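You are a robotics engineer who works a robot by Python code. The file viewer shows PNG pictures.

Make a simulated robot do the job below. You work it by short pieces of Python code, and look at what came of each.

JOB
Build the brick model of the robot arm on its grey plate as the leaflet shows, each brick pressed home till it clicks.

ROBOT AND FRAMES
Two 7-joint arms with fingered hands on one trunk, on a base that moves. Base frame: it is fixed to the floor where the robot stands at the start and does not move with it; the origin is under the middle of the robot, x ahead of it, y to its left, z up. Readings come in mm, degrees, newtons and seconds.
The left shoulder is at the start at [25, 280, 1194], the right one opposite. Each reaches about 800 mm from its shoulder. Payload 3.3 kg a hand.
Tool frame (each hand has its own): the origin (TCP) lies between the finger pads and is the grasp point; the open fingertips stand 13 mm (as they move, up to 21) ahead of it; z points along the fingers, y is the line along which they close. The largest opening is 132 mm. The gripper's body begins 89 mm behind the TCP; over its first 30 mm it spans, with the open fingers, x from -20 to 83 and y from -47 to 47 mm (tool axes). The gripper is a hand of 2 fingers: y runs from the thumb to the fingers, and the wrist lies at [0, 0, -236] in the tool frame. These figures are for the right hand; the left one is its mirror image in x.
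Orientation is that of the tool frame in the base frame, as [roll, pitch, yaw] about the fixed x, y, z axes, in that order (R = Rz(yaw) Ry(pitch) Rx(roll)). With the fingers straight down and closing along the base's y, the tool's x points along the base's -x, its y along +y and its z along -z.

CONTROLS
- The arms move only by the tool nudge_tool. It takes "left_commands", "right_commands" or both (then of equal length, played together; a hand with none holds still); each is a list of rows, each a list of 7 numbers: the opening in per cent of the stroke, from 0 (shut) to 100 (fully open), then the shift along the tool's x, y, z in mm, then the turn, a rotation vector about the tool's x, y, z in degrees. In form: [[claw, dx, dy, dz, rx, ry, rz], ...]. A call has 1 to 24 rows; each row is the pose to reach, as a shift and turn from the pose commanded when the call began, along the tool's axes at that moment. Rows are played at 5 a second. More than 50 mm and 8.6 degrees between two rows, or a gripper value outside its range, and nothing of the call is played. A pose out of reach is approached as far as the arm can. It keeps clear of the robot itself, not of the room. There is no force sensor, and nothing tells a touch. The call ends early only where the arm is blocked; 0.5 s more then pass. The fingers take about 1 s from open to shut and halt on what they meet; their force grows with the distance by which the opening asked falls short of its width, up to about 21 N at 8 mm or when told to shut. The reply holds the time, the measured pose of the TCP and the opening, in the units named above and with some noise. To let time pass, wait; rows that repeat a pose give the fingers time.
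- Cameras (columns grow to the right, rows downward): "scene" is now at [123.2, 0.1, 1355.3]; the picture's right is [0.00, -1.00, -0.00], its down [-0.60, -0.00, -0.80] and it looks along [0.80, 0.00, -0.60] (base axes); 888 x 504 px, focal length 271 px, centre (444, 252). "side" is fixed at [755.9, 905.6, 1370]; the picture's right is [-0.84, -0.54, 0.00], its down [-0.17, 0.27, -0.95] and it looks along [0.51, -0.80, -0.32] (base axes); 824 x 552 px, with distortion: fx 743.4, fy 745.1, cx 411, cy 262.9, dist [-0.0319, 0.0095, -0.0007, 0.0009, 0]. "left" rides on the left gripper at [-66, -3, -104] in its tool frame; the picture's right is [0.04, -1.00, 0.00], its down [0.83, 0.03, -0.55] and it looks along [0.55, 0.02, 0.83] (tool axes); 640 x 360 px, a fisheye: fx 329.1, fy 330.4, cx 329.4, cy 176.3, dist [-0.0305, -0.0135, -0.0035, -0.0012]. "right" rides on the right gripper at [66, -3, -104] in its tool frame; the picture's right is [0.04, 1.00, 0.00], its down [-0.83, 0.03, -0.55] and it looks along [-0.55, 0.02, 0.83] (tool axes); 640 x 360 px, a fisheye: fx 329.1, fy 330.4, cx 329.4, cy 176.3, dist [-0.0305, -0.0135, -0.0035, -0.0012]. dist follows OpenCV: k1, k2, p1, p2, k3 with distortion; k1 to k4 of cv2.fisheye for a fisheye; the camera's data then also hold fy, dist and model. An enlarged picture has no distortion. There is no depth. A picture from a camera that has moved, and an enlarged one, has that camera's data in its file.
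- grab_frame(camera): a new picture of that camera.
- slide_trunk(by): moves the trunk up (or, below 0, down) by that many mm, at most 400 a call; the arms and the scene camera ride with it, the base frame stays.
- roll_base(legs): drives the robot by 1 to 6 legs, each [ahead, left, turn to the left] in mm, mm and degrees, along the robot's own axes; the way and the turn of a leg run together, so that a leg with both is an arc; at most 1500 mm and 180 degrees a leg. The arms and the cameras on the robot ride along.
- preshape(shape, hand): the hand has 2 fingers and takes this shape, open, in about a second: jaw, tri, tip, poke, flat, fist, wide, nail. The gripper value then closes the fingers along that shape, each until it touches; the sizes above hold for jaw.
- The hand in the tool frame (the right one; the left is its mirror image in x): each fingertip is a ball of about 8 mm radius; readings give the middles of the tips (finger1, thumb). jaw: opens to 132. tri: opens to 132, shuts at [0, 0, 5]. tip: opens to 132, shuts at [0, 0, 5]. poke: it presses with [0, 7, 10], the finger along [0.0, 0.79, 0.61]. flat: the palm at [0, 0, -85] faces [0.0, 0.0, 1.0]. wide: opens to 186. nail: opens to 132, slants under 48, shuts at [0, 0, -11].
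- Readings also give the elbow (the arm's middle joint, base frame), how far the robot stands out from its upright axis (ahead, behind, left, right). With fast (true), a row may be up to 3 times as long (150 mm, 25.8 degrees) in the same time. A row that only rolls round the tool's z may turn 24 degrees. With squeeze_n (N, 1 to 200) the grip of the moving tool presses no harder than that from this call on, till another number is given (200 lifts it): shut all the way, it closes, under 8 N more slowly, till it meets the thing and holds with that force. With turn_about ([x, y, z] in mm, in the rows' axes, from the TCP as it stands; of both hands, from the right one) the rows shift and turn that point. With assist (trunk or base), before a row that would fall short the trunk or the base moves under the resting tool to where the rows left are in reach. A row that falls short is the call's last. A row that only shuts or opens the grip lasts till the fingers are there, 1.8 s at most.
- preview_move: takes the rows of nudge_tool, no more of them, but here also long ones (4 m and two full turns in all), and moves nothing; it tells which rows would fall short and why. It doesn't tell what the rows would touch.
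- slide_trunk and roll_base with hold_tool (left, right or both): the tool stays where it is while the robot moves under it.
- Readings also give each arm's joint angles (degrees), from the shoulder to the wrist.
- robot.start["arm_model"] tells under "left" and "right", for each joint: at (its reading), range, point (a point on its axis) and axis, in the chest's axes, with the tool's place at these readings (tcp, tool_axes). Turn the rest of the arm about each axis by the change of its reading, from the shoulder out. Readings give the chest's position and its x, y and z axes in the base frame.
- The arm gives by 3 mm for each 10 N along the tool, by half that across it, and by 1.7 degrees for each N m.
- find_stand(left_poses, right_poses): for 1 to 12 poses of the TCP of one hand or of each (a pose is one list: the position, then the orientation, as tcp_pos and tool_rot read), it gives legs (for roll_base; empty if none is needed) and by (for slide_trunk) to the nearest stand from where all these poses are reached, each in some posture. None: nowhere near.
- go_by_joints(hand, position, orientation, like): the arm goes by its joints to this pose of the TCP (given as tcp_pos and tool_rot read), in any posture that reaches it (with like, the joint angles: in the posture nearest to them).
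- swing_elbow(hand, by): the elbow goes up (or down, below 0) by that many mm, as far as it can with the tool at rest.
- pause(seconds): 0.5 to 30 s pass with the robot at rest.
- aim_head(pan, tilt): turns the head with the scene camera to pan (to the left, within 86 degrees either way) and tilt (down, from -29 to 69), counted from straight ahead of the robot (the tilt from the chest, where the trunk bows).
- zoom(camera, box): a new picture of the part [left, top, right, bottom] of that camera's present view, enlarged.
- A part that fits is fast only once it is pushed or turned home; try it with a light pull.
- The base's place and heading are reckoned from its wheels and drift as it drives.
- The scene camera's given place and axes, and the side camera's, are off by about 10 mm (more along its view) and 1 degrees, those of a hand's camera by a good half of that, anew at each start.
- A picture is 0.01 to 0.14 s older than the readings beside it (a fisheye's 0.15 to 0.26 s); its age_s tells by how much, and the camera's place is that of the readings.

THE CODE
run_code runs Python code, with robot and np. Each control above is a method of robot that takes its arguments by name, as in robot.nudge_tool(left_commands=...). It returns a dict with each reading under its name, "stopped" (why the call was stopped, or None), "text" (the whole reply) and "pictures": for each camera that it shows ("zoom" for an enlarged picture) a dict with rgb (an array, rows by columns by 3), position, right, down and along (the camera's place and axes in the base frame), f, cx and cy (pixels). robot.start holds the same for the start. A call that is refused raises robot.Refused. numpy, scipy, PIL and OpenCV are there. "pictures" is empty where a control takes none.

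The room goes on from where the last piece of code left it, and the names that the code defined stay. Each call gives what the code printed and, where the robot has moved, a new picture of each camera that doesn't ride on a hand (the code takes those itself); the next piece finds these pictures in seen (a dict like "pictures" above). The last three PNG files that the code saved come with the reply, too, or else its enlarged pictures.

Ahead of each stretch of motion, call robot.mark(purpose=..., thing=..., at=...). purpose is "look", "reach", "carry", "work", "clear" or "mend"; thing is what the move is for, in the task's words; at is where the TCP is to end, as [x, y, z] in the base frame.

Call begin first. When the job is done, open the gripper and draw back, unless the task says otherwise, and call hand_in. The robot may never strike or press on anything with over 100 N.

Request:
begin()

```text
The code runs in /workdir/runs/start0.
clock: 0.0
left_tcp_pos: [386.3, 136.2, 1090.4]
left_tool_rot: [-180.0, 0.0, 180.0]
left_grip_width: 132.2
left_shape: jaw
left_fingertips: [[-0.2, 74.7, 4.6], [-0.5, -74.8, 5.4]]
left_joint angles: [139.1, 8.7, -116.5, 91.4, -71.4, 46.3, -100.7]
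left_elbow: [231.2, 298.4, 1403.0]
right_tcp_pos: [443.7, -163.9, 1026.6]
right_tool_rot: [179.9, -0.1, -180.0]
right_grip_width: 131.9
right_shape: jaw
right_fingertips: [[-0.3, 74.8, 5.2], [-0.1, -74.1, 4.8]]
right_joint angles: [121.1, 10.2, -109.8, 76.4, -83.8, 31.3, 62.8]
right_elbow: [284.0, -306.0, 1326.7]
trunk travel left (down, up): [-475.0, 286.0]
robot x, y, heading: [-0.2, 0.8, -0.1]
stands out: [491.0, 280.0, 364.0, 377.0]
chest position: [10.8, -1.3, 1193.0]
chest axes: [[0.9995, 0.0, -0.03], [0.0, 1.0, 0.0001], [0.03, -0.0001, 0.9995]]
head pan, tilt: [0.1, 36.3]
at 0 s; pictures: scene, side
```

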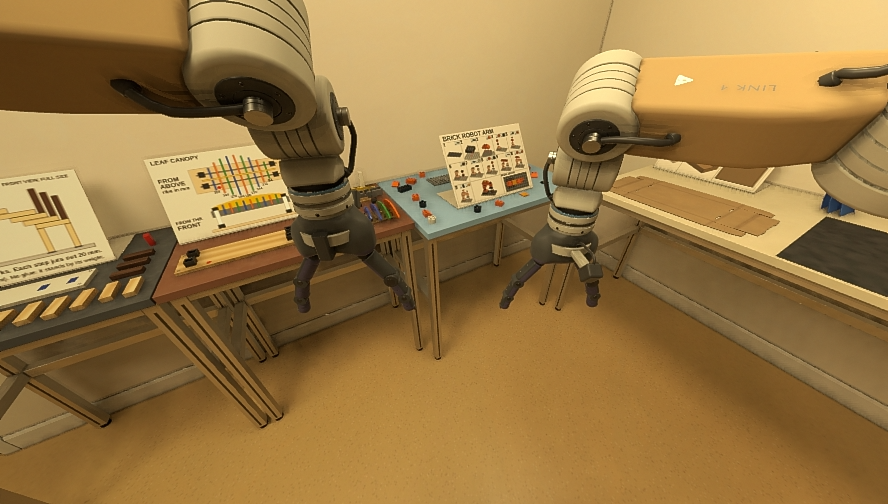

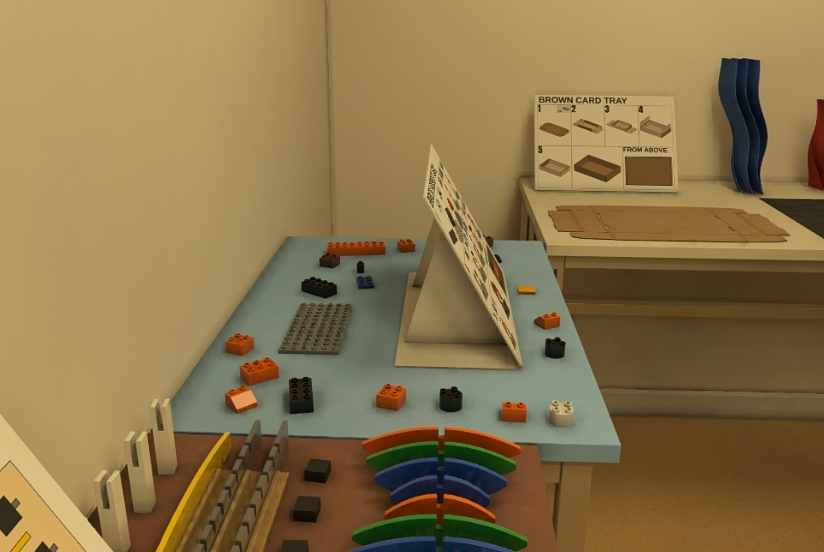

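```python
import cv2, json
from PIL import Image
print(robot.start.keys())
for k,v in robot.start['pictures'].items():
    print(k,{a:(b if a!='rgb' else b.shape) for a,b in v.items()})
def save(p,name,scale=1):
    im=p['rgb'] if isinstance(p,dict) else p
    if scale!=1: im=cv2.resize(im,None,fx=scale,fy=scale,interpolation=cv2.INTER_CUBIC)
    Image.fromarray(im).save(name)
r=robot.zoom(camera='scene',box=[430,115,550,215])
print(r['text']); print({a:(b if a!='rgb' else b.shape) for a,b in r['pictures']['zoom'].items()})
save(r['pictures']['zoom'],'z1.png')
r=robot.zoom(camera='side',box=[190,220,420,440])
save(r['pictures']['zoom'],'z2.png')
r=robot.zoom(camera='side',box=[400,220,630,440])
save(r['pictures']['zoom'],'z3.png')
print(robot.start['arm_model'])
```

```text
dict_keys(['stopped', 'text', 'clock', 'left_tcp_pos', 'left_tool_rot', 'left_grip_width', 'left_shape', 'left_fingertips', 'left_joint angles', 'left_elbow', 'right_tcp_pos', 'right_tool_rot', 'right_grip_width', 'right_shape', 'right_fingertips', 'right_joint angles', 'right_elbow', 'trunk travel left (down, up)', 'robot x, y, heading', 'stands out', 'chest position', 'chest axes', 'head pan, tilt', 'pictures', 'arm_model'])
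scene {'position': array([1.2320e+02, 1.0000e-01, 1.3553e+03]), 'right': array([ 2.2e-03, -1.0e+00, -1.0e-04]), 'down': array([-0.5958, -0.0012, -0.8031]), 'along': array([ 0.8031,  0.0018, -0.5958]), 'f': 271.1, 'cx': 444.0, 'cy': 252.0, 'age_s': 0.038, 'rgb': (504, 888, 3)}
right {'position': array([ 377.1, -167.1, 1131.3]), 'right': array([-3.990e-02,  9.992e-01, -3.000e-04]), 'down': array([0.8325, 0.0333, 0.5532]), 'along': array([ 0.5527,  0.0219, -0.833 ]), 'f': 329.1, 'cx': 329.4, 'cy': 176.3, 'fy': 330.4, 'dist': array([-0.0305, -0.0135, -0.0035, -0.0012]), 'model': 'fisheye', 'age_s': 0.226, 'rgb': (360, 640, 3)}
left {'position': array([ 452. ,  135.8, 1194.1]), 'right': array([-4.080e-02, -9.992e-01, -8.000e-04]), 'down': array([-0.8314,  0.0335,  0.5547]), 'along': array([-0.5542,  0.0233, -0.8321]), 'f': 329.1, 'cx': 329.4, 'cy': 176.3, 'fy': 330.4, 'dist': array([-0.0305, -0.0135, -0.0035, -0.0012]), 'model': 'fisheye', 'age_s': 0.242, 'rgb': (360, 640, 3)}
side {'position': array([ 755.9,  905.6, 1370. ]), 'right': array([-0.8418, -0.5398,  0.    ]), 'down': array([-0.1744,  0.272 , -0.9463]), 'along': array([ 0.5108, -0.7967, -0.3232]), 'f': 743.4, 'cx': 411.0, 'cy': 262.9, 'fy': 745.1, 'dist': array([-0.0319,  0.0095, -0.0007,  0.0009,  0.    ]), 'model': 'radial', 'age_s': 0.03, 'rgb': (552, 824, 3)}
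5.04 times; it has an f, cx and cy of its own
{'position': array([1.2320e+02, 1.0000e-01, 1.3553e+03]), 'right': array([ 2.2e-03, -1.0e+00, -1.0e-04]), 'down': array([-0.5958, -0.0012, -0.8031]), 'along': array([ 0.8031,  0.0018, -0.5958]), 'f': 1366.2, 'cx': 212.2, 'cy': 690.5, 'age_s': 0.038, 'rgb': (504, 888, 3)}
{'left': {'at': [139.11, 8.68, -116.47, 91.45, -71.41, 46.27, -100.72], 'range': [[-66.0, 170.0], [-23.0, 147.0], [-147.0, 147.0], [2.0, 144.0], [-84.0, 84.0], [-115.0, 115.0], [-172.0, 172.0]], 'point': [[15.1, 214.3, 0.8], [15.1, 280.3, 0.8], [71.3, 293.5, 66.4], [214.7, 299.3, 213.9], [314.4, 127.0, 194.0], [366.2, 136.5, 146.8], [368.1, 136.5, 91.8]], 'axis': [[0.0, -1.0, 0.0001], [-0.7586, 0.0001, 0.6516], [-0.6441, -0.1511, -0.7499], [0.6352, 0.4406, -0.6343], [-0.6547, -0.1286, -0.7449], [-0.1859, 0.9825, -0.0063], [-0.0334, 0.0001, 0.9994]], 'slides': [False, False, False, False, False, False, False], 'tcp': [374.1, 136.5, -89.4], 'tool_axes': [[-0.9994, 0.0, -0.0334], [0.0, 1.0, -0.0001], [0.0334, -0.0001, -0.9994]]}, 'right': {'at': [121.08, 10.24, -109.8, 76.36, -83.76, 31.32, 62.78], 'range': [[-66.0, 170.0], [-23.0, 147.0], [-147.0, 147.0], [2.0, 144.0], [-84.0, 84.0], [-115.0, 115.0], [-172.0, 172.0]], 'point': [[15.1, -214.0, 0.9], [15.1, -280.1, 0.9], [88.5, -295.6, 45.6], [268.9, -305.6, 144.1], [390.5, -146.8, 144.5], [425.2, -163.7, 85.1], [427.1, -163.7, 30.1]], 'axis': [[0.0, -1.0, 0.0001], [0.5197, -0.0001, -0.8543], [0.8407, -0.1777, 0.5115], [-0.4376, 0.3334, 0.8351], [0.7418, -0.3911, 0.5448], [0.4576, 0.889, 0.0151], [0.0332, -0.0001, -0.9994]], 'slides': [False, False, False, False, False, False, False], 'tcp': [433.1, -163.7, -151.1], 'tool_axes': [[-0.9994, 0.0005, -0.0332], [0.0005, 1.0, -0.0001], [0.0332, -0.0001, -0.9994]]}}
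at 0 s; pictures: z1.png, z2.png, z3.png
```

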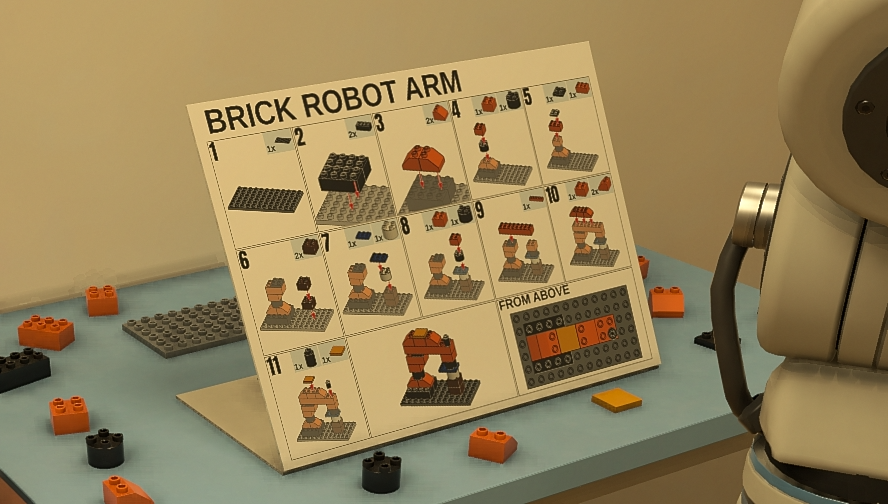

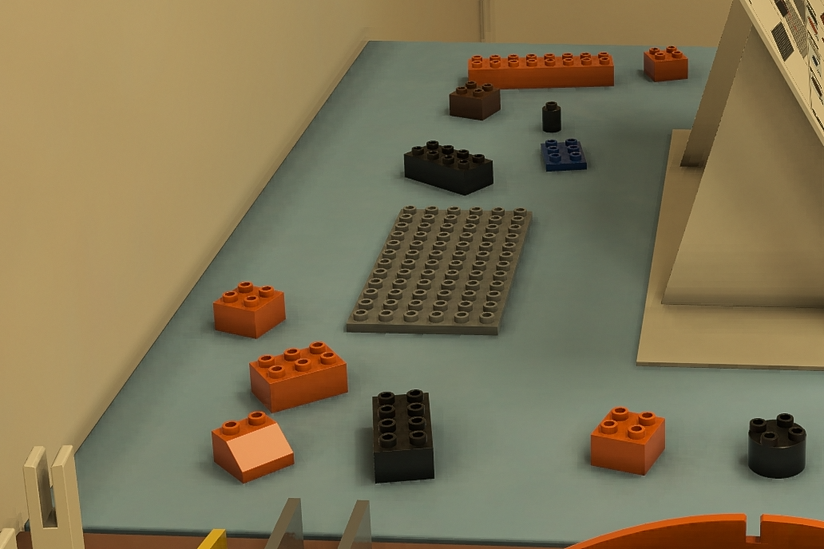

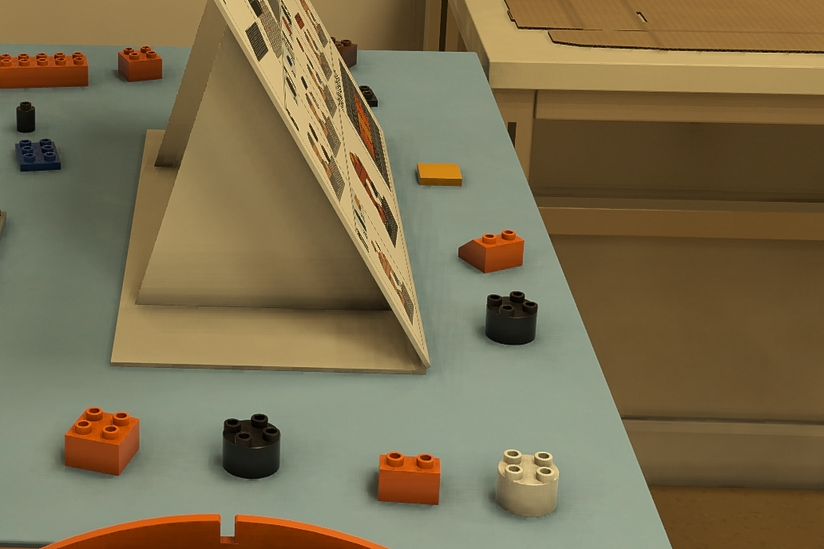

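```python
def ray(p,u,v):
    fx=p['f']; fy=p.get('fy',fx)
    K=np.array([[fx,0,p['cx']],[0,fy,p['cy']],[0,0,1.]])
    pt=np.array([[[u,v]]],float)
    m=p.get('model')
    if m=='fisheye': x,y=cv2.fisheye.undistortPoints(pt,K,np.array(p['dist'],float))[0,0]
    elif m=='radial': x,y=cv2.undistortPoints(pt,K,np.array(p['dist'],float))[0,0]
    else: x,y=(u-p['cx'])/fx,(v-p['cy'])/fy
    d=np.array(p['right'])*x+np.array(p['down'])*y+np.array(p['along'])
    return np.array(p['position'],float),d/np.linalg.norm(d)
def onz(p,u,v,z):
    o,d=ray(p,u,v); return o+d*(z-o[2])/d[2]
def proj(p,P):
    P=np.atleast_2d(np.array(P,float))-np.array(p['position'])
    c=np.stack([P@p['right'],P@p['down'],P@p['along']],1)
    fx=p['f']; fy=p.get('fy',fx)
    K=np.array([[fx,0,p['cx']],[0,fy,p['cy']],[0,0,1.]])
    m=p.get('model')
    if m=='fisheye': return cv2.fisheye.projectPoints(c[None],np.zeros(3),np.zeros(3),K,np.array(p['dist'],float))[0][0]
    if m=='radial': return cv2.projectPoints(c,np.zeros(3),np.zeros(3),K,np.array(p['dist'],float))[0][:,0]
    return np.stack([fx*c[:,0]/c[:,2]+p['cx'],fy*c[:,1]/c[:,2]+p['cy']],1)
def tri(*obs):
    A=np.zeros((3,3));b=np.zeros(3);R=[]
    for p,u,v in obs:
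        o,d=ray(p,u,v);M=np.eye(3)-np.outer(d,d);A+=M;b+=M@o;R.append((o,M))
    X=np.linalg.solve(A,b)
    return X,[round(float(np.linalg.norm(M@(X-o))),1) for o,M in R]
np.set_printoptions(precision=1,suppress=True)
S0=robot.start['pictures']['scene'];D0=robot.start['pictures']['side']
za=robot.zoom(camera='scene',box=[365,160,485,250])['pictures']['zoom'];save(za,'z1.png')
zb=robot.zoom(camera='scene',box=[435,120,535,205])['pictures']['zoom'];save(zb,'z2.png',1.6)
zc=robot.zoom(camera='scene',box=[480,150,600,225])['pictures']['zoom'];save(zc,'z3.png')
for a,b in [((430,234),(620,446)),((433,218),(562,412)),((477,208),(555,347)),((524,194),(526,290)),((395,184),(239,344)),((521,124),(432,146))]:
    print(tri((S0,*a),(D0,*b)))
```

```text
(array([974.6,  50. , 819.1]), [10.7, 10.7])
(array([1060.6,   41.7,  838.6]), [11.0, 11.0])
(array([1145.1, -138.7,  840.9]), [13.0, 13.0])
(array([1302.2, -372.4,  832. ]), [12.7, 12.7])
(array([1453.7,  241.1,  868. ]), [59.8, 59.8])
(array([1517.4, -362.7, 1094. ]), [16.8, 16.8])
at 0 s; pictures: z1.png, z2.png, z3.png
```

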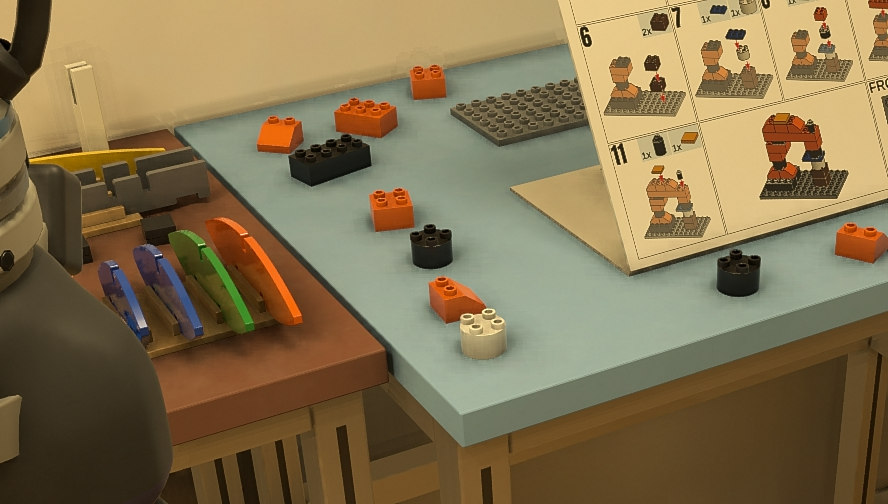

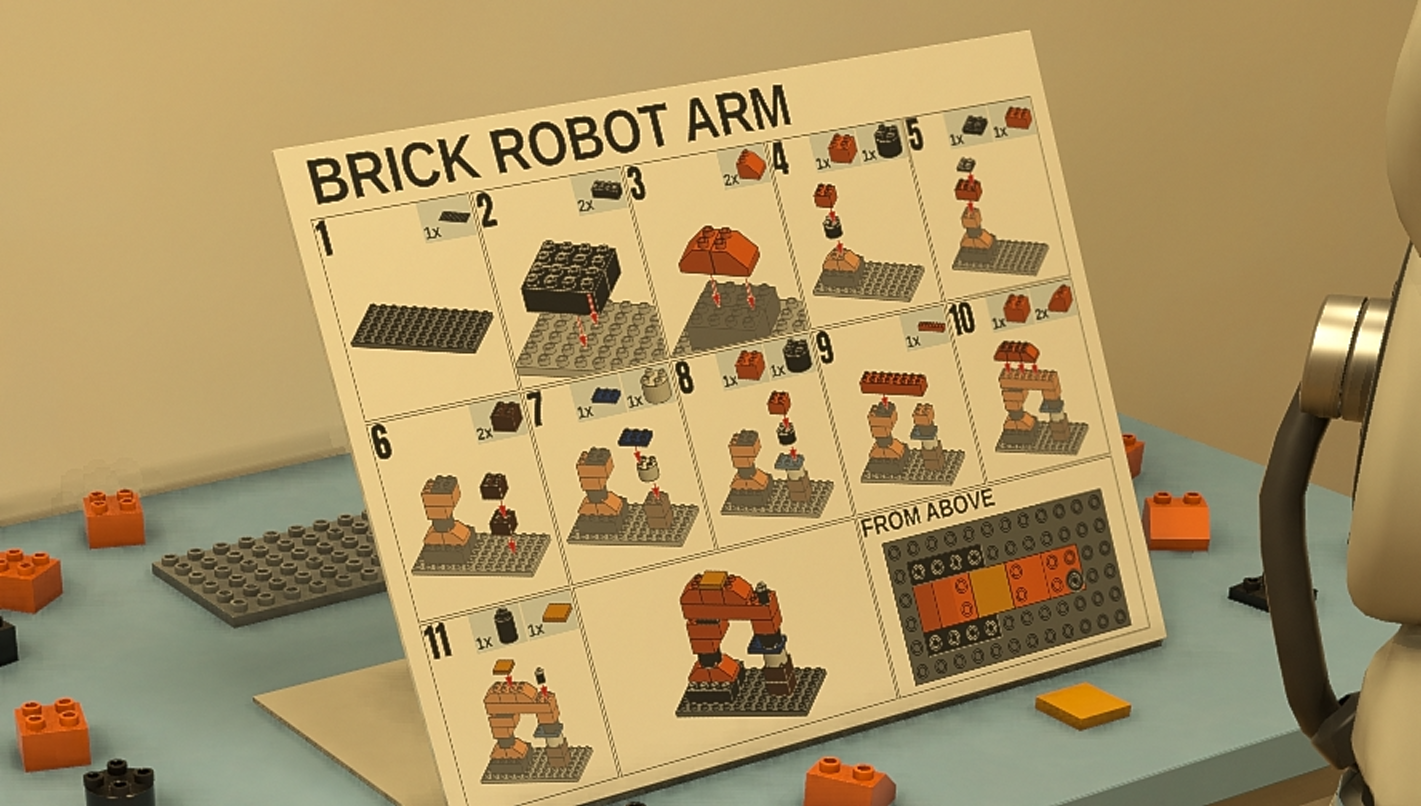

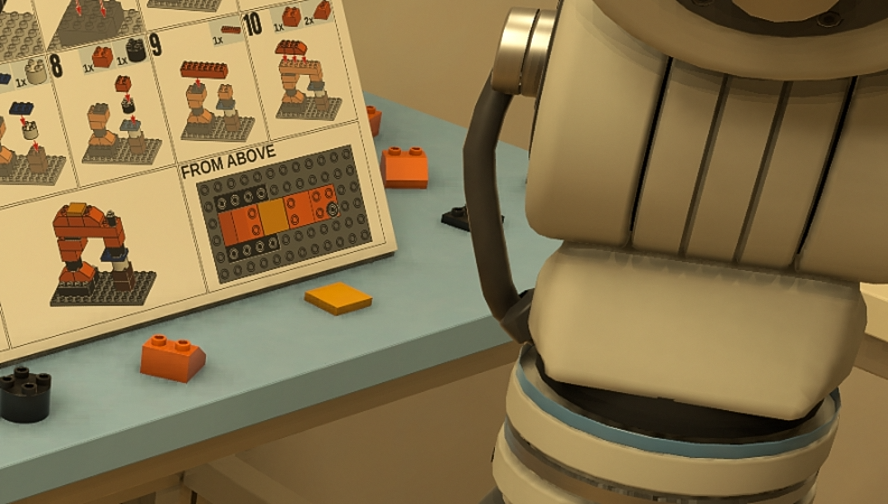

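```python
zd=robot.zoom(camera='side',box=[190,220,420,440])['pictures']['zoom']
ze=robot.zoom(camera='side',box=[400,220,630,440])['pictures']['zoom']
zs=robot.zoom(camera='scene',box=[430,115,550,215])['pictures']['zoom']
pairs=[((za,463,415),(D0,620,446)),((za,510,188),(ze,111,362)),((za,630,273),(ze,428,370)),((za,451,110),(zd,346,326)),((za,499,141),(zd,499,328)),
((zs,187,104),None),((zs,616,398),(ze,438,170)),((za,483,320),(ze,528,466)),((za,738,258),(ze,511,303)),((za,431,233),(ze,251,428))]
for a,b in pairs:
    if b: print(tri(a,b))
for z in (810,830):
  print(z)
  for n,(u,v) in dict(fl=(620,446),fr=(543,241),br=(287,236),bl=(166,429)).items(): print(n,onz(D0,u,v,z))
  print('scene',onz(za,463,415,z),onz(za,175,127,z),onz(za,888,273,z),onz(zc,520,312,z))
save(robot.zoom(camera='side',box=[270,130,560,330])['pictures']['zoom'],'z1.png',1.5)
save(robot.zoom(camera='scene',box=[300,150,700,400])['pictures']['zoom'],'z2.png',1.5)
```

```text
(array([972.7,  55.4, 821.2]), [12.0, 12.0])
(array([1341.9,   32.7,  821.5]), [18.1, 18.1])
(array([1167.6,  -62.3,  827.1]), [14.4, 14.4])
(array([1531.8,   93.7,  818.8]), [21.0, 21.0])
(array([1442.3,   45.2,  823. ]), [19.1, 19.1])
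(array([1302.8, -373.3,  833.6]), [14.2, 14.2])
(array([1059.6,   44.9,  845.5]), [13.4, 13.4])
(array([1146.4, -140.3,  849.3]), [13.1, 13.1])
(array([1207.3,   90.5,  842.9]), [16.3, 16.3])
810
fl [987.4  18.7 810. ]
fr [1450.5 -801.7  810. ]
br [2030.3 -482.4  810. ]
bl [1541.1  323.4  810. ]
scene [969.4  59.8 810. ] [1457.   348.5  810. ] [1171.  -256.9  810. ] [1294.3 -497.9  810. ]
830
fl [979.2  50.3 830. ]
fr [1425.7 -740.8  830. ]
br [1984.8 -432.9  830. ]
bl [1513.1  344.2  830. ]
scene [938.4  57.6 830. ] [1408.1  335.7  830. ] [1132.6 -247.5  830. ] [1251.4 -479.6  830. ]
at 0 s; pictures: z1.png, z2.png
```

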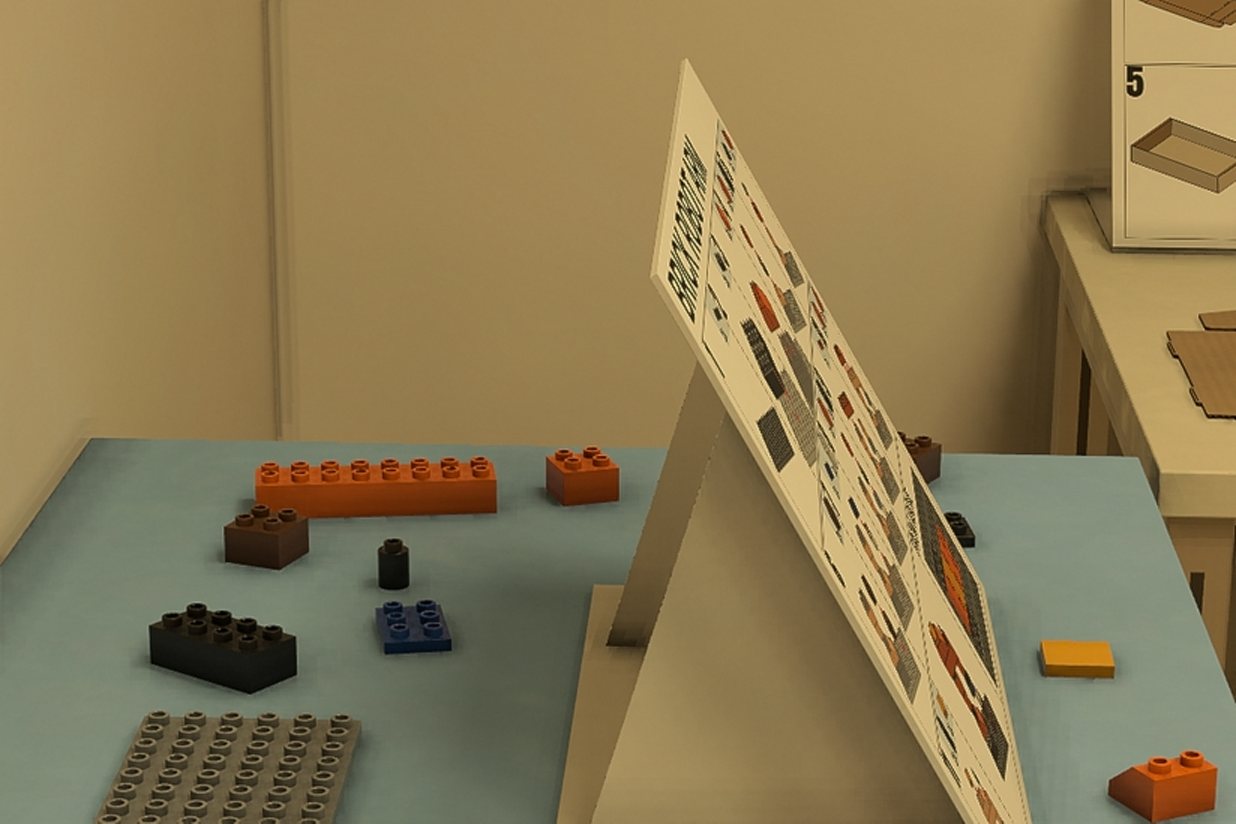

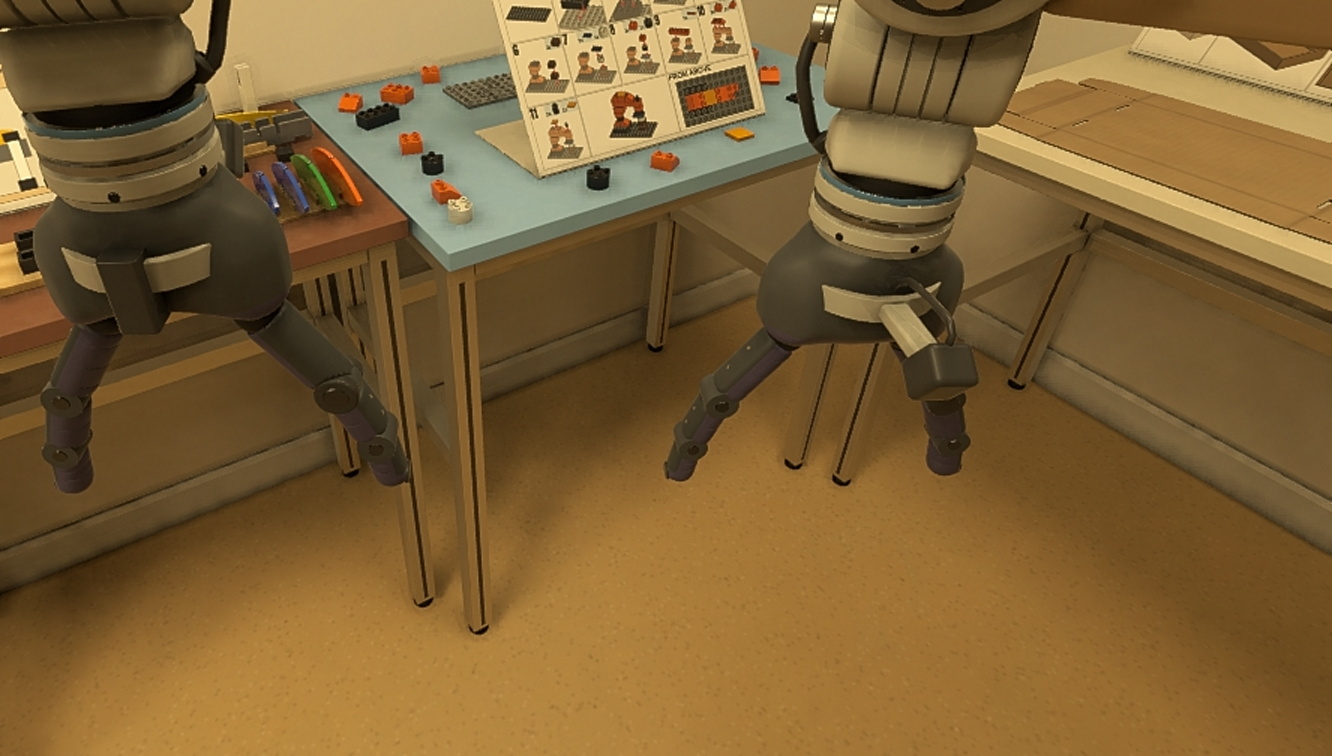

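```python
from scipy.spatial.transform import Rotation as Rot
th=np.radians(29.3); U=np.array([np.cos(th),np.sin(th),0]); V=np.array([-np.sin(th),np.cos(th),0]); F0=np.array([975,55,0.])
def T(u,v,z): return F0+U*u+V*v+np.array([0,0,z])
def invT(P): P=np.array(P)-F0; return np.array([P@U,P@V,P[2]])
def Rdown(yaw,tilt=0):
    # yaw: heading of the hand (deg); tilt>0: fingers lean forward (away from the robot)
    return (Rot.from_euler('z',yaw,degrees=True)*Rot.from_euler('y',-tilt,degrees=True)*Rot.from_euler('y',180,degrees=True))
def eul(R): return list(R.as_euler('xyz',degrees=True))
print(eul(Rdown(0)))
for hand in ('left','right'):
  for tilt in (0,20,35):
    for yaw in (29,):
      ps=[list(T(450,-300,z))+eul(Rdown(yaw,tilt)) for z in (845,1020)]
      try:
        r=robot.find_stand(**{hand+'_poses':ps}); print(hand,tilt,r['text'])
      except Exception as e: print(e)
print(r)
```

```text
[np.float64(180.0), np.float64(1.2722218725854067e-14), np.float64(180.0)]
left 0 legs: [[1050.0, -300.0, 0.0]]
by: 0.0
left 20 legs: [[1050.0, -300.0, 0.0]]
by: 0.0
left 35 legs: [[975.0, -300.0, 0.0]]
by: 0.0
right 0 legs: [[900.0, -300.0, 0.0], [0.0, 0.0, 90.0]]
by: 0.0
right 20 legs: [[750.0, -150.0, 0.0], [0.0, 0.0, 90.0]]
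by: 0.0
right 35 legs: [[750.0, -150.0, 0.0], [0.0, 0.0, 60.0]]
by: -100.0
{'stopped': None, 'text': 'legs: [[750.0, -150.0, 0.0], [0.0, 0.0, 60.0]]\nby: -100.0', 'legs': [[750.0, -150.0, 0.0], [0.0, 0.0, 60.0]], 'by': -100.0, 'pictures': {}}
at 0 s; pictures: scene, side
```

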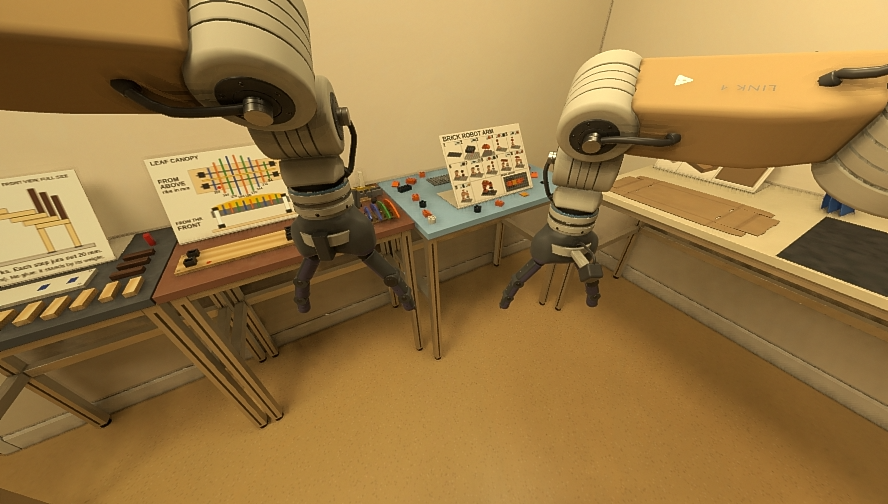

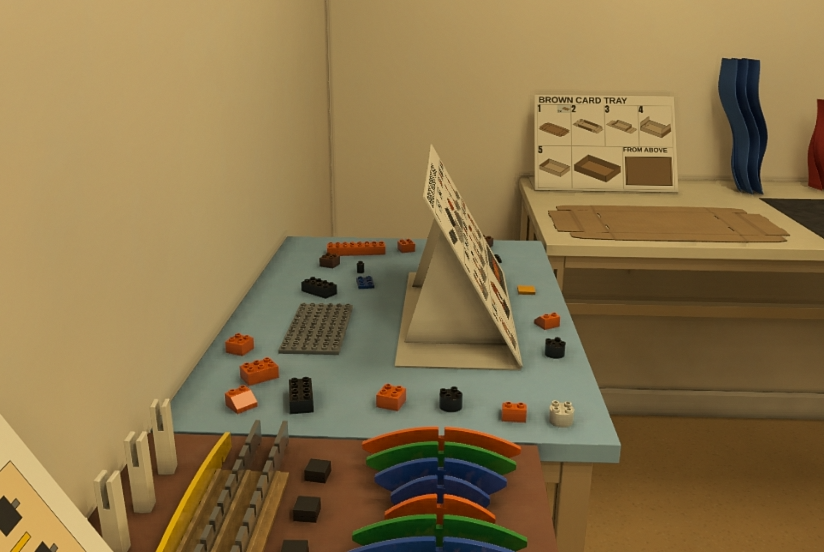

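```python
L=robot.grab_frame(camera='left')['pictures']['left'];Rr=robot.grab_frame(camera='right')['pictures']['right']
save(L,'z1.png',1.5);save(Rr,'z2.png',1.5)
save(robot.zoom(camera='scene',box=[380,180,700,400])['pictures']['zoom'],'z3.png',1.3)
```

```text
at 0 s; pictures: z1.png, z2.png, z3.png
```

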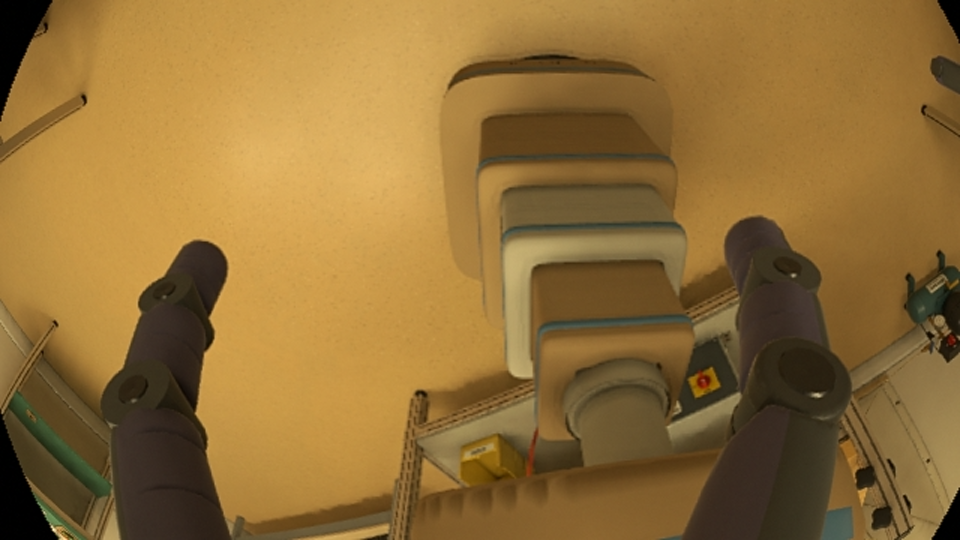

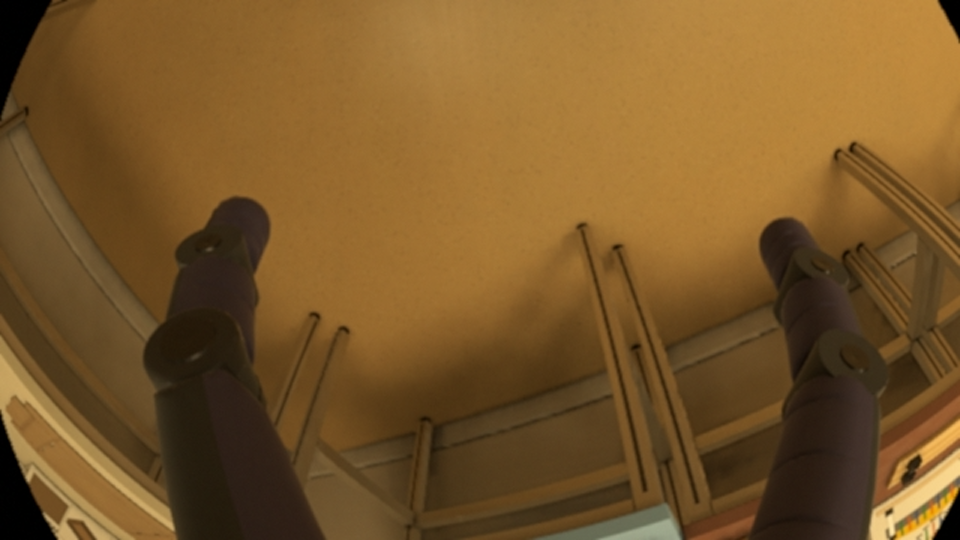

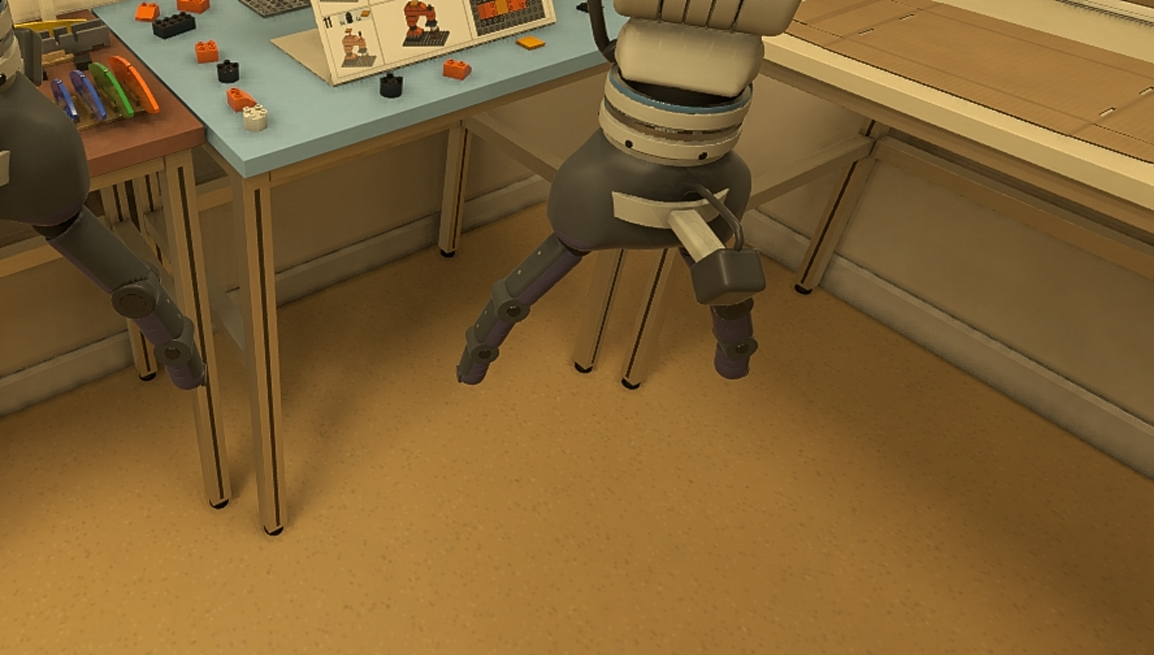

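```python
def sym(p,a,b):
    # two mirror points about y=0 at the same z
    o,d1=ray(p,a[0]/1.5,a[1]/1.5);o,d2=ray(p,b[0]/1.5,b[1]/1.5)
    s=-2*o[1]/(d1[1]/d1[2]+d2[1]/d2[2])
    return o+d1*s/d1[2],o+d2*s/d2[2]
print('base top',sym(L,(445,100),(670,100)))
print('st1',sym(L,(478,168),(676,168)),'front',onz(L,575/1.5,157/1.5,500))
print('st2',sym(L,(502,236),(686,236)))
print('st3',sym(L,(537,332),(693,328)))
print('front floor',onz(L,550/1.5,55/1.5,0),onz(L,550/1.5,72/1.5,200))
for n,(u,v) in dict(fl=(582,226),fr=(343,328),br=(426,420),beige=(314,314),red=(618,246)).items(): print(n,invT(onz(Rr,u/1.5,v/1.5,0)))
for n,(u,v) in dict(fl=(437,358),fr=(541,304),beige=(555,308),beige2=(615,276),br=(497,265)).items(): print(n,invT(onz(S0,u,v,0)))
for n,(u,v) in dict(a=(602,198),b=(888,318)).items(): print(n,invT(onz(S0,u,v,850)),invT(onz(S0,u,v,800)))
print(invT([0,0,0]))
```

```text
base top (array([179.6, 256.4, 125.9]), array([ 176. , -256.4,  125.9]))
st1 (array([127.3, 177.4, 407.5]), array([ 122.3, -177.4,  407.5])) front [179.1  25.1 500. ]
st2 (array([ 93.8, 139.6, 583.7]), array([  85.3, -139.6,  583.7]))
st3 (array([ 57.7, 100.7, 750.7]), array([  49.8, -100.7,  750.7]))
front floor [253.   10.5   0. ] [250.3  31.8 200. ]
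fl [36.3 20.5  0. ]
fr [  36.2 -774.9    0. ]
br [ 534.8 -776.4    0. ]
beige [ -51.5 -828.     0. ]
red [139.6  88.4   0. ]
fl [ -9.3 -11.3   0. ]
fr [   2.1 -802.4    0. ]
beige [ -68.3 -856.8    0. ]
beige2 [  -63.1 -1493.4     0. ]
br [ 471.7 -802.3    0. ]
a [-166.  -741.8  850. ] [-106.3 -851.7  800. ]
b [-912.5 -748.7  850. ] [-926.7 -859.3  800. ]
[-877.2  429.2    0. ]
at 0 s; pictures: none, as the robot has not moved
```

```python
import time
from scipy.optimize import least_squares
def adj(p,x):
    q=dict(p);R=Rot.from_rotvec(np.radians(x[3:6]))
    q['position']=np.array(p['position'])+x[:3]
    for k in('right','down','along'): q[k]=R.apply(p[k])
    return q
zf=robot.zoom(camera='side',box=[270,130,560,330])['pictures']['zoom']
print(zf['rgb'].shape)
pairs=[((za,463,415),(D0,620,446)),((za,510,188),(ze,111,362)),((za,630,273),(ze,428,370)),((za,451,110),(zd,346,326)),((za,499,139),(zd,499,326)),
((zs,616,398),(ze,438,170)),((za,483,320),(ze,528,464)),((za,738,258),(ze,511,303)),((za,431,233),(ze,251,428)),((zs,187,104),(zf,654/1.5,273/1.5)),((zs,589,41),(zf,685/1.5,59/1.5)),((za,427,70),(zd,250,293)),((za,391,196),(ze,102,421))]
def res(x):
    r=list(x[:3]/8)+list(x[3:6]/0.7)+list(x[6:9]/8)+list(x[9:12]/0.7)
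    Ps=[]
    for a,b in pairs:
        A=(adj(a[0],x[:6]),a[1],a[2]);B=(adj(b[0],x[6:12]),b[1],b[2])
        o1,d1=ray(*A);o2,d2=ray(*B);n=np.cross(d1,d2);n/=np.linalg.norm(n)
        r.append((o1-o2)@n/1.0);Ps.append(tri(A,B)[0])
    for i,h in [(0,0),(1,2),(2,2),(3,6.4),(4,6.4),(5,6.4),(6,22),(7,22),(8,22),(11,22),(12,22)]: r.append((Ps[i][2]-h-x[12])/1.5)
    res.P=Ps
    return np.array(r)
s=least_squares(res,np.r_[np.zeros(12),820]);print(s.x,s.fun)
xs=s.x;res(xs);ZT=xs[12]
for P in res.P: print(P)
Dc=adj(D0,xs[6:12]);Sc=adj(S0,xs[:6])
c=[onz(Dc,u,v,ZT) for u,v in [(620,446),(543,241),(287,236),(166,429)]];print(c)
e=c[0]-c[1];print(np.degrees(np.arctan2(e[1],e[0]))-90,np.linalg.norm(e));e=c[2]-c[1];print(np.degrees(np.arctan2(e[1],e[0])),np.linalg.norm(e))
```

```text
(549, 824, 3)
[ -0.3   2.9   6.6   1.5  -1.2   0.2   0.3  -2.9  -6.6   0.1   0.2   0.1
 843.3] [-0.   0.4  0.8  2.1 -1.7  0.3  0.  -0.4 -0.8  0.1  0.3  0.1 -0.4  0.8
 -0.2  0.3 -0.7  1.   0.3 -1.3  0.1  0.7 -0.6 -0.4  0.4 -1.7  0.3  1.
 -1.8  0.5 -0.4  0.4  0.7  0.5  0.3  0.2]
[971.1  79.  840.8]
[1328.2   57.6  845.8]
[1160.7  -37.3  846.8]
[1510.2  118.4  847. ]
[1424.9   70.2  850.4]
[1293.9 -344.8  849.2]
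[1055.5   68.   865.9]
[1140.9 -115.6  866.3]
[1197.8  114.   866. ]
[1291.5   36.7 1110.9]
[1502.5 -330.8 1110.3]
[1567.3  143.8  865.8]
[1270.9  151.5  865.5]
[array([969.9,  83.2, 843.3]), array([1396.3, -667.2,  843.3]), array([1926.5, -369.1,  843.3]), array([1479.9,  367.4,  843.3])]
29.603637470244948 863.1052274953238
29.35102364230747 608.2401465518492
at 0 s; pictures: 023_zoom.png
```

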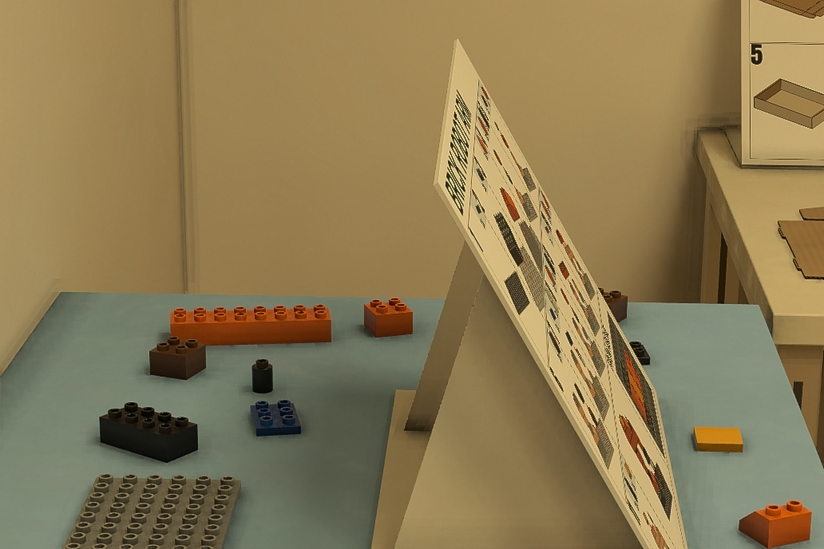

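```python
th=np.radians(29.5); U=np.array([np.cos(th),np.sin(th),0]); V=np.array([-np.sin(th),np.cos(th),0]); F0=np.array([970,81,0.])
ZT=843
px=dict(slopeA=(241,400),o2x3=(259,371),o2x2A=(239,344),b2x4A=(301,395),o2x2B=(391,397),brndA=(451,399),slopeB=(514,411),white=(562,413),brndB=(555,348),slopeC=(547,321),tile=(526,290),bplate=(497,259),brownB=(488,241),o2x2C=(406,246),o2x8=(356,248),brownA=(329,261),b1x1=(360,267),blue=(365,283),b2x4B=(319,288))
B0={}
for n,(u,v) in px.items():
    B0[n]=invT(onz(Dc,u,v,ZT+(4 if n in('tile','bplate','blue') else 11)));print(n,B0[n])
B0['slopeD']=invT(onz(adj(zs,xs[:6]),666,302,ZT+11));print('slopeD',B0['slopeD'],'bplate',invT(onz(adj(zs,xs[:6]),712,340,ZT+4)),'o2x2C',invT(onz(adj(zs,xs[:6]),640,265,ZT+11)))
for u,v in [(346,326),(499,326),(532,210),(401,208)]: print('plate',invT(onz(adj(zd,xs[6:12]),u,v,ZT+6.4)))
for i in (1,2,9,10): print('leaflet',invT(res.P[i]))
print('beige',invT(onz(Dc,547,250,850)),invT(onz(Dc,520,178,850)),invT(onz(Sc,602,198,850)),invT(onz(Sc,888,298,850)))
for n,(u,v) in dict(fl=(437,358),fr=(541,304),beige=(555,308),br=(497,265)).items(): print(n,invT(onz(Sc,u,v,0)))
AM=robot.start['arm_model']
def fk(hand,q,pts=False):
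    m=AM[hand];R=np.eye(3);t=np.zeros(3);P=[];A=[]
    for i in range(7):
        p=np.array(m['point'][i]);a=np.array(m['axis'][i]);a=a/np.linalg.norm(a)
        P.append(R@p+t);A.append(R@a)
        Ri=Rot.from_rotvec(a*np.radians(q[i]-m['at'][i])).as_matrix()
        t=R@(p-Ri@p)+t;R=R@Ri
    tcp=R@np.array(m['tcp'])+t;Rt=R@np.array(m['tool_axes']).T
    return (tcp,Rt,np.array(P),np.array(A)) if pts else (tcp,Rt)
for h in('left','right'):
    q=np.array(AM[h]['at']);t,R,P,A=fk(h,q,True);print(t,P)
    for e in (2,20,40,60,90):
        q[3]=e;t,R,P,A=fk(h,q,True);print(e,np.linalg.norm(P[5]-P[1]))
```

```text
slopeA [501.5 -64.5 854. ]
o2x3 [ 498.1 -150.8  854. ]
o2x2A [ 553.3 -240.4  854. ]
b2x4A [422.  -83.7 854. ]
o2x2B [296.8 -86.  854. ]
brndA [214.  -85.5 854. ]
slopeB [129.8 -58.3 854. ]
white [ 66.4 -56.7 854. ]
brndB [  50.7 -256.9  854. ]
slopeC [  51.1 -363.7  854. ]
tile [  72.  -528.1  847. ]
bplate [ 118.2 -711.4  847. ]
brownB [ 133.5 -818.5  854. ]
o2x2C [ 319.2 -769.   854. ]
o2x8 [ 429.5 -747.4  854. ]
brownA [ 475.2 -655.   854. ]
b1x1 [ 405.1 -621.2  854. ]
blue [ 386.3 -547.   847. ]
b2x4B [ 468.8 -495.9  854. ]
slopeD [ 220.3 -734.1  854. ] bplate [ 130.5 -709.4  847. ] o2x2C [ 322.2 -794.5  854. ]
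plate [ 487.4 -228.8  849.4]
plate [ 390.7 -234.7  849.4]
plate [ 395.3 -428.7  849.4]
plate [ 491.7 -426.6  849.4]
leaflet [ 300.2 -196.7  845.8]
leaflet [ 107.7 -196.9  846.8]
leaflet [ 258.  -196.9 1110.9]
leaflet [ 260.7 -620.7 1110.3]
beige [   3.9 -772.2  850. ] [    4.1 -1508.3   850. ] [-143.  -779.5  850. ] [-885.2 -837.6  850. ]
fl [ 41.2 -20.8   0. ]
fr [  46.9 -818.5    0. ]
beige [ -25.9 -870.9    0. ]
br [ 535.7 -831.1    0. ]
[374.1 136.5 -89.4] [[ 15.1 214.3   0.8]
 [ 15.1 280.3   0.8]
 [ 71.3 293.5  66.4]
 [214.7 299.3 213.9]
 [314.4 127.  194. ]
 [366.2 136.5 146.8]
 [368.1 136.5  91.8]]
2 517.1014639638472
20 518.362266934685
40 505.33341460053583
60 477.5542186005435
90 410.4703002435619
[ 433.1 -163.7 -151.1] [[  15.1 -214.     0.9]
 [  15.1 -280.1    0.9]
 [  88.5 -295.6   45.6]
 [ 268.9 -305.6  144.1]
 [ 390.5 -146.8  144.5]
 [ 425.2 -163.7   85.1]
 [ 427.1 -163.7   30.1]]
2 502.66695683213095
20 504.2444320565768
40 492.1472191053572
60 465.8939772643018
90 402.18405834516307
at 0 s; pictures: none, as the robot has not moved
```

```python
def rodr(a,t):
    K=np.array([[0,-a[2],a[1]],[a[2],0,-a[0]],[-a[1],a[0],0]]);return np.eye(3)+np.sin(t)*K+(1-np.cos(t))*K@K
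AMn={h:dict(p=np.array(m['point']),a=np.array(m['axis'])/np.linalg.norm(m['axis'],axis=1)[:,None],at=np.array(m['at']),rg=np.array(m['range']),tcp=np.array(m['tcp']),R=np.array(m['tool_axes']).T) for h,m in AM.items()}
def fkb(hand,Q):
    m=AMn[hand];n=len(Q);R=np.tile(np.eye(3),(n,1,1));t=np.zeros((n,3));P=[];A=[]
    for i in range(7):
        p=m['p'][i];a=m['a'][i];P.append(R@p+t);A.append(R@a)
        K=np.array([[0,-a[2],a[1]],[a[2],0,-a[0]],[-a[1],a[0],0]]);d=np.radians(Q[:,i]-m['at'][i])[:,None,None]
        Ri=np.eye(3)+np.sin(d)*K+(1-np.cos(d))*(K@K)
        t=np.einsum('nij,nj->ni',R,p-Ri@p)+t;R=R@Ri
    return R@m['tcp']+t,R@m['R'],np.stack(P,1),np.stack(A,1)
def ikb(hand,Pt,Rt,Q,it=60,marg=3):
    m=AMn[hand];Q=Q.copy();lo=m['rg'][:,0]+marg;hi=m['rg'][:,1]-marg
    for k in range(it):
        t,R,P,A=fkb(hand,Q)
        e=np.concatenate([Pt-t,200*Rot.from_matrix(Rt@R.transpose(0,2,1)).as_rotvec()],1)
        J=np.concatenate([np.cross(A,t[:,None]-P),200*A],2).transpose(0,2,1)
        def st(J): return np.einsum('nji,nj->ni',J,np.linalg.solve(J@J.transpose(0,2,1)+100*np.eye(6),e[...,None])[...,0])
        d=st(J);blk=((Q<=lo+1e-6)&(d<0))|((Q>=hi-1e-6)&(d>0));d=np.degrees(st(J*(~blk)[:,None,:]))
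        d*=np.minimum(1,20/np.maximum(np.abs(d).max(1),1e-9))[:,None]
        Q=np.clip(Q+d,lo,hi)
    t,R,P,A=fkb(hand,Q)
    e=np.concatenate([Pt-t,200*Rot.from_matrix(Rt@R.transpose(0,2,1)).as_rotvec()],1)
    return Q,np.linalg.norm(e,axis=1),P
CH=np.array([[0.9995,0,-0.03],[0,1,0],[0.03,0,0.9995]]).T
rng=np.random.default_rng(0)
# reach map in robot axes (hand vertical, roll free), relative to the shoulder
for hand,sg in(('left',1),('right',-1)):
  for dz in (-110,-210,-330):
    print(hand,'wrist dz',dz)
    xs_=np.arange(500,-451,-75);ys_=np.arange(-300,526,75)
    G=np.array([(x,y) for x in xs_ for y in ys_]);ns=10
    Pt=np.c_[G[:,0]+15,sg*(G[:,1]+280),np.full(len(G),dz-236.)]@CH
    Pt=np.repeat(Pt,ns,0);m=AMn[hand]
    Q0=rng.uniform(m['rg'][:,0],m['rg'][:,1],(len(Pt),7))
    Rt=np.stack([CH.T@Rdown(y).as_matrix() for y in rng.uniform(-180,180,len(Pt))])
    Q,e,P=ikb(hand,Pt,Rt,Q0,50)
    ok=(e<2).reshape(len(xs_),len(ys_),ns).sum(2)
    print('      '+' '.join('%4d'%y for y in ys_))
    for x,row in zip(xs_,ok): print('%5d '%x+' '.join('%4s'%(k if k else '.') for k in row))
  break
```

```text
left wrist dz -110
      -300 -225 -150  -75    0   75  150  225  300  375  450  525
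  500    .    .    1    5    7    3    3    3    .    .    .    .
  425    .    2    .    1    1    2    1    1    4    .    .    .
  350    2    1    2    1    2    3    7    4    8    5    .    .
  275    3    .    2    2    1    .    4    6    5    5    3    .
  200    .    1    2    .    .    3    5    5    4    7    6    .
  125    .    .    .    .    .    .    .    6    6    6    2    3
   50    .    .    .    .    .    .    .    4    3    4    8    9
  -25    .    .    .    .    .    .    .    1    3    3    5    8
 -100    .    .    .    .    .    .    .    5    2    4    7    7
 -175    .    .    .    .    .    .    .    2    4    3    3    2
 -250    .    .    .    .    2    .    4    1    2    4    7    .
 -325    .    .    .    .    1    2    .    1    2    8    1    .
 -400    .    .    .    .    .    1    2    2    2    .    .    .
left wrist dz -210
      -300 -225 -150  -75    0   75  150  225  300  375  450  525
  500    .    .    2    2    5    4    3    .    .    .    .    .
  425    .    4    4    3    5    5    6    6    7    .    .    .
  350    .    4    5    3    4    4    5    8    2    4    .    .
  275    5    5    2    .    4    2    1    7    6    7    .    .
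  200    4    1    1    3    4    4    2    5    7    7    2    .
  125    1    1    3    6    1    8    6    4    7    7    6    .
   50    .    .    4    .    .    .    5    2    6    5    8    .
  -25    .    .    4    .    .    .    7    7    6    4    9    6
 -100    2    .    .    2    .    2    4    4    6    6    8    .
 -175    1    .    .    .    6    4    2    2    2    7    9    .
 -250    2    .    .    .    2    1    5    2    3    6    6    .
 -325    1    1    2    .    3    3    3    3    7    5    .    .
 -400    .    .    1    .    .    5    5    4    3    .    .    .
left wrist dz -330
      -300 -225 -150  -75    0   75  150  225  300  375  450  525
  500    .    .    .    .    .    .    .    .    .    .    .    .
  425    .    .    6    6    8    6    2    .    .    .    .    .
  350    .    4    4    5    6    6    7    6    .    .    .    .
  275    6    3    3    4    5    3    3    5    5    .    .    .
  200    2    3    6    3    3    7    5    5    6    4    .    .
  125    5    5    5    5    1    5    5    6    7    7    .    .
   50    3    7    5    6    5    6    4    6    6    6    8    .
  -25    4    6    5    6    5    5    7    6    7    5    7    .
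 -100    4    3    3    2    4    3    5    6    6    8    .    .
 -175    6    5    2    2    2    4    2    5    6    5    .    .
 -250    4    5    3    3    2    4    3    7    5    6    .    .
 -325    .    1    1    2    2    3    2    4    7    .    .    .
 -400    .    .    4    .    1    3    1    3    .    .    .    .
at 0 s; pictures: none, as the robot has not moved
```

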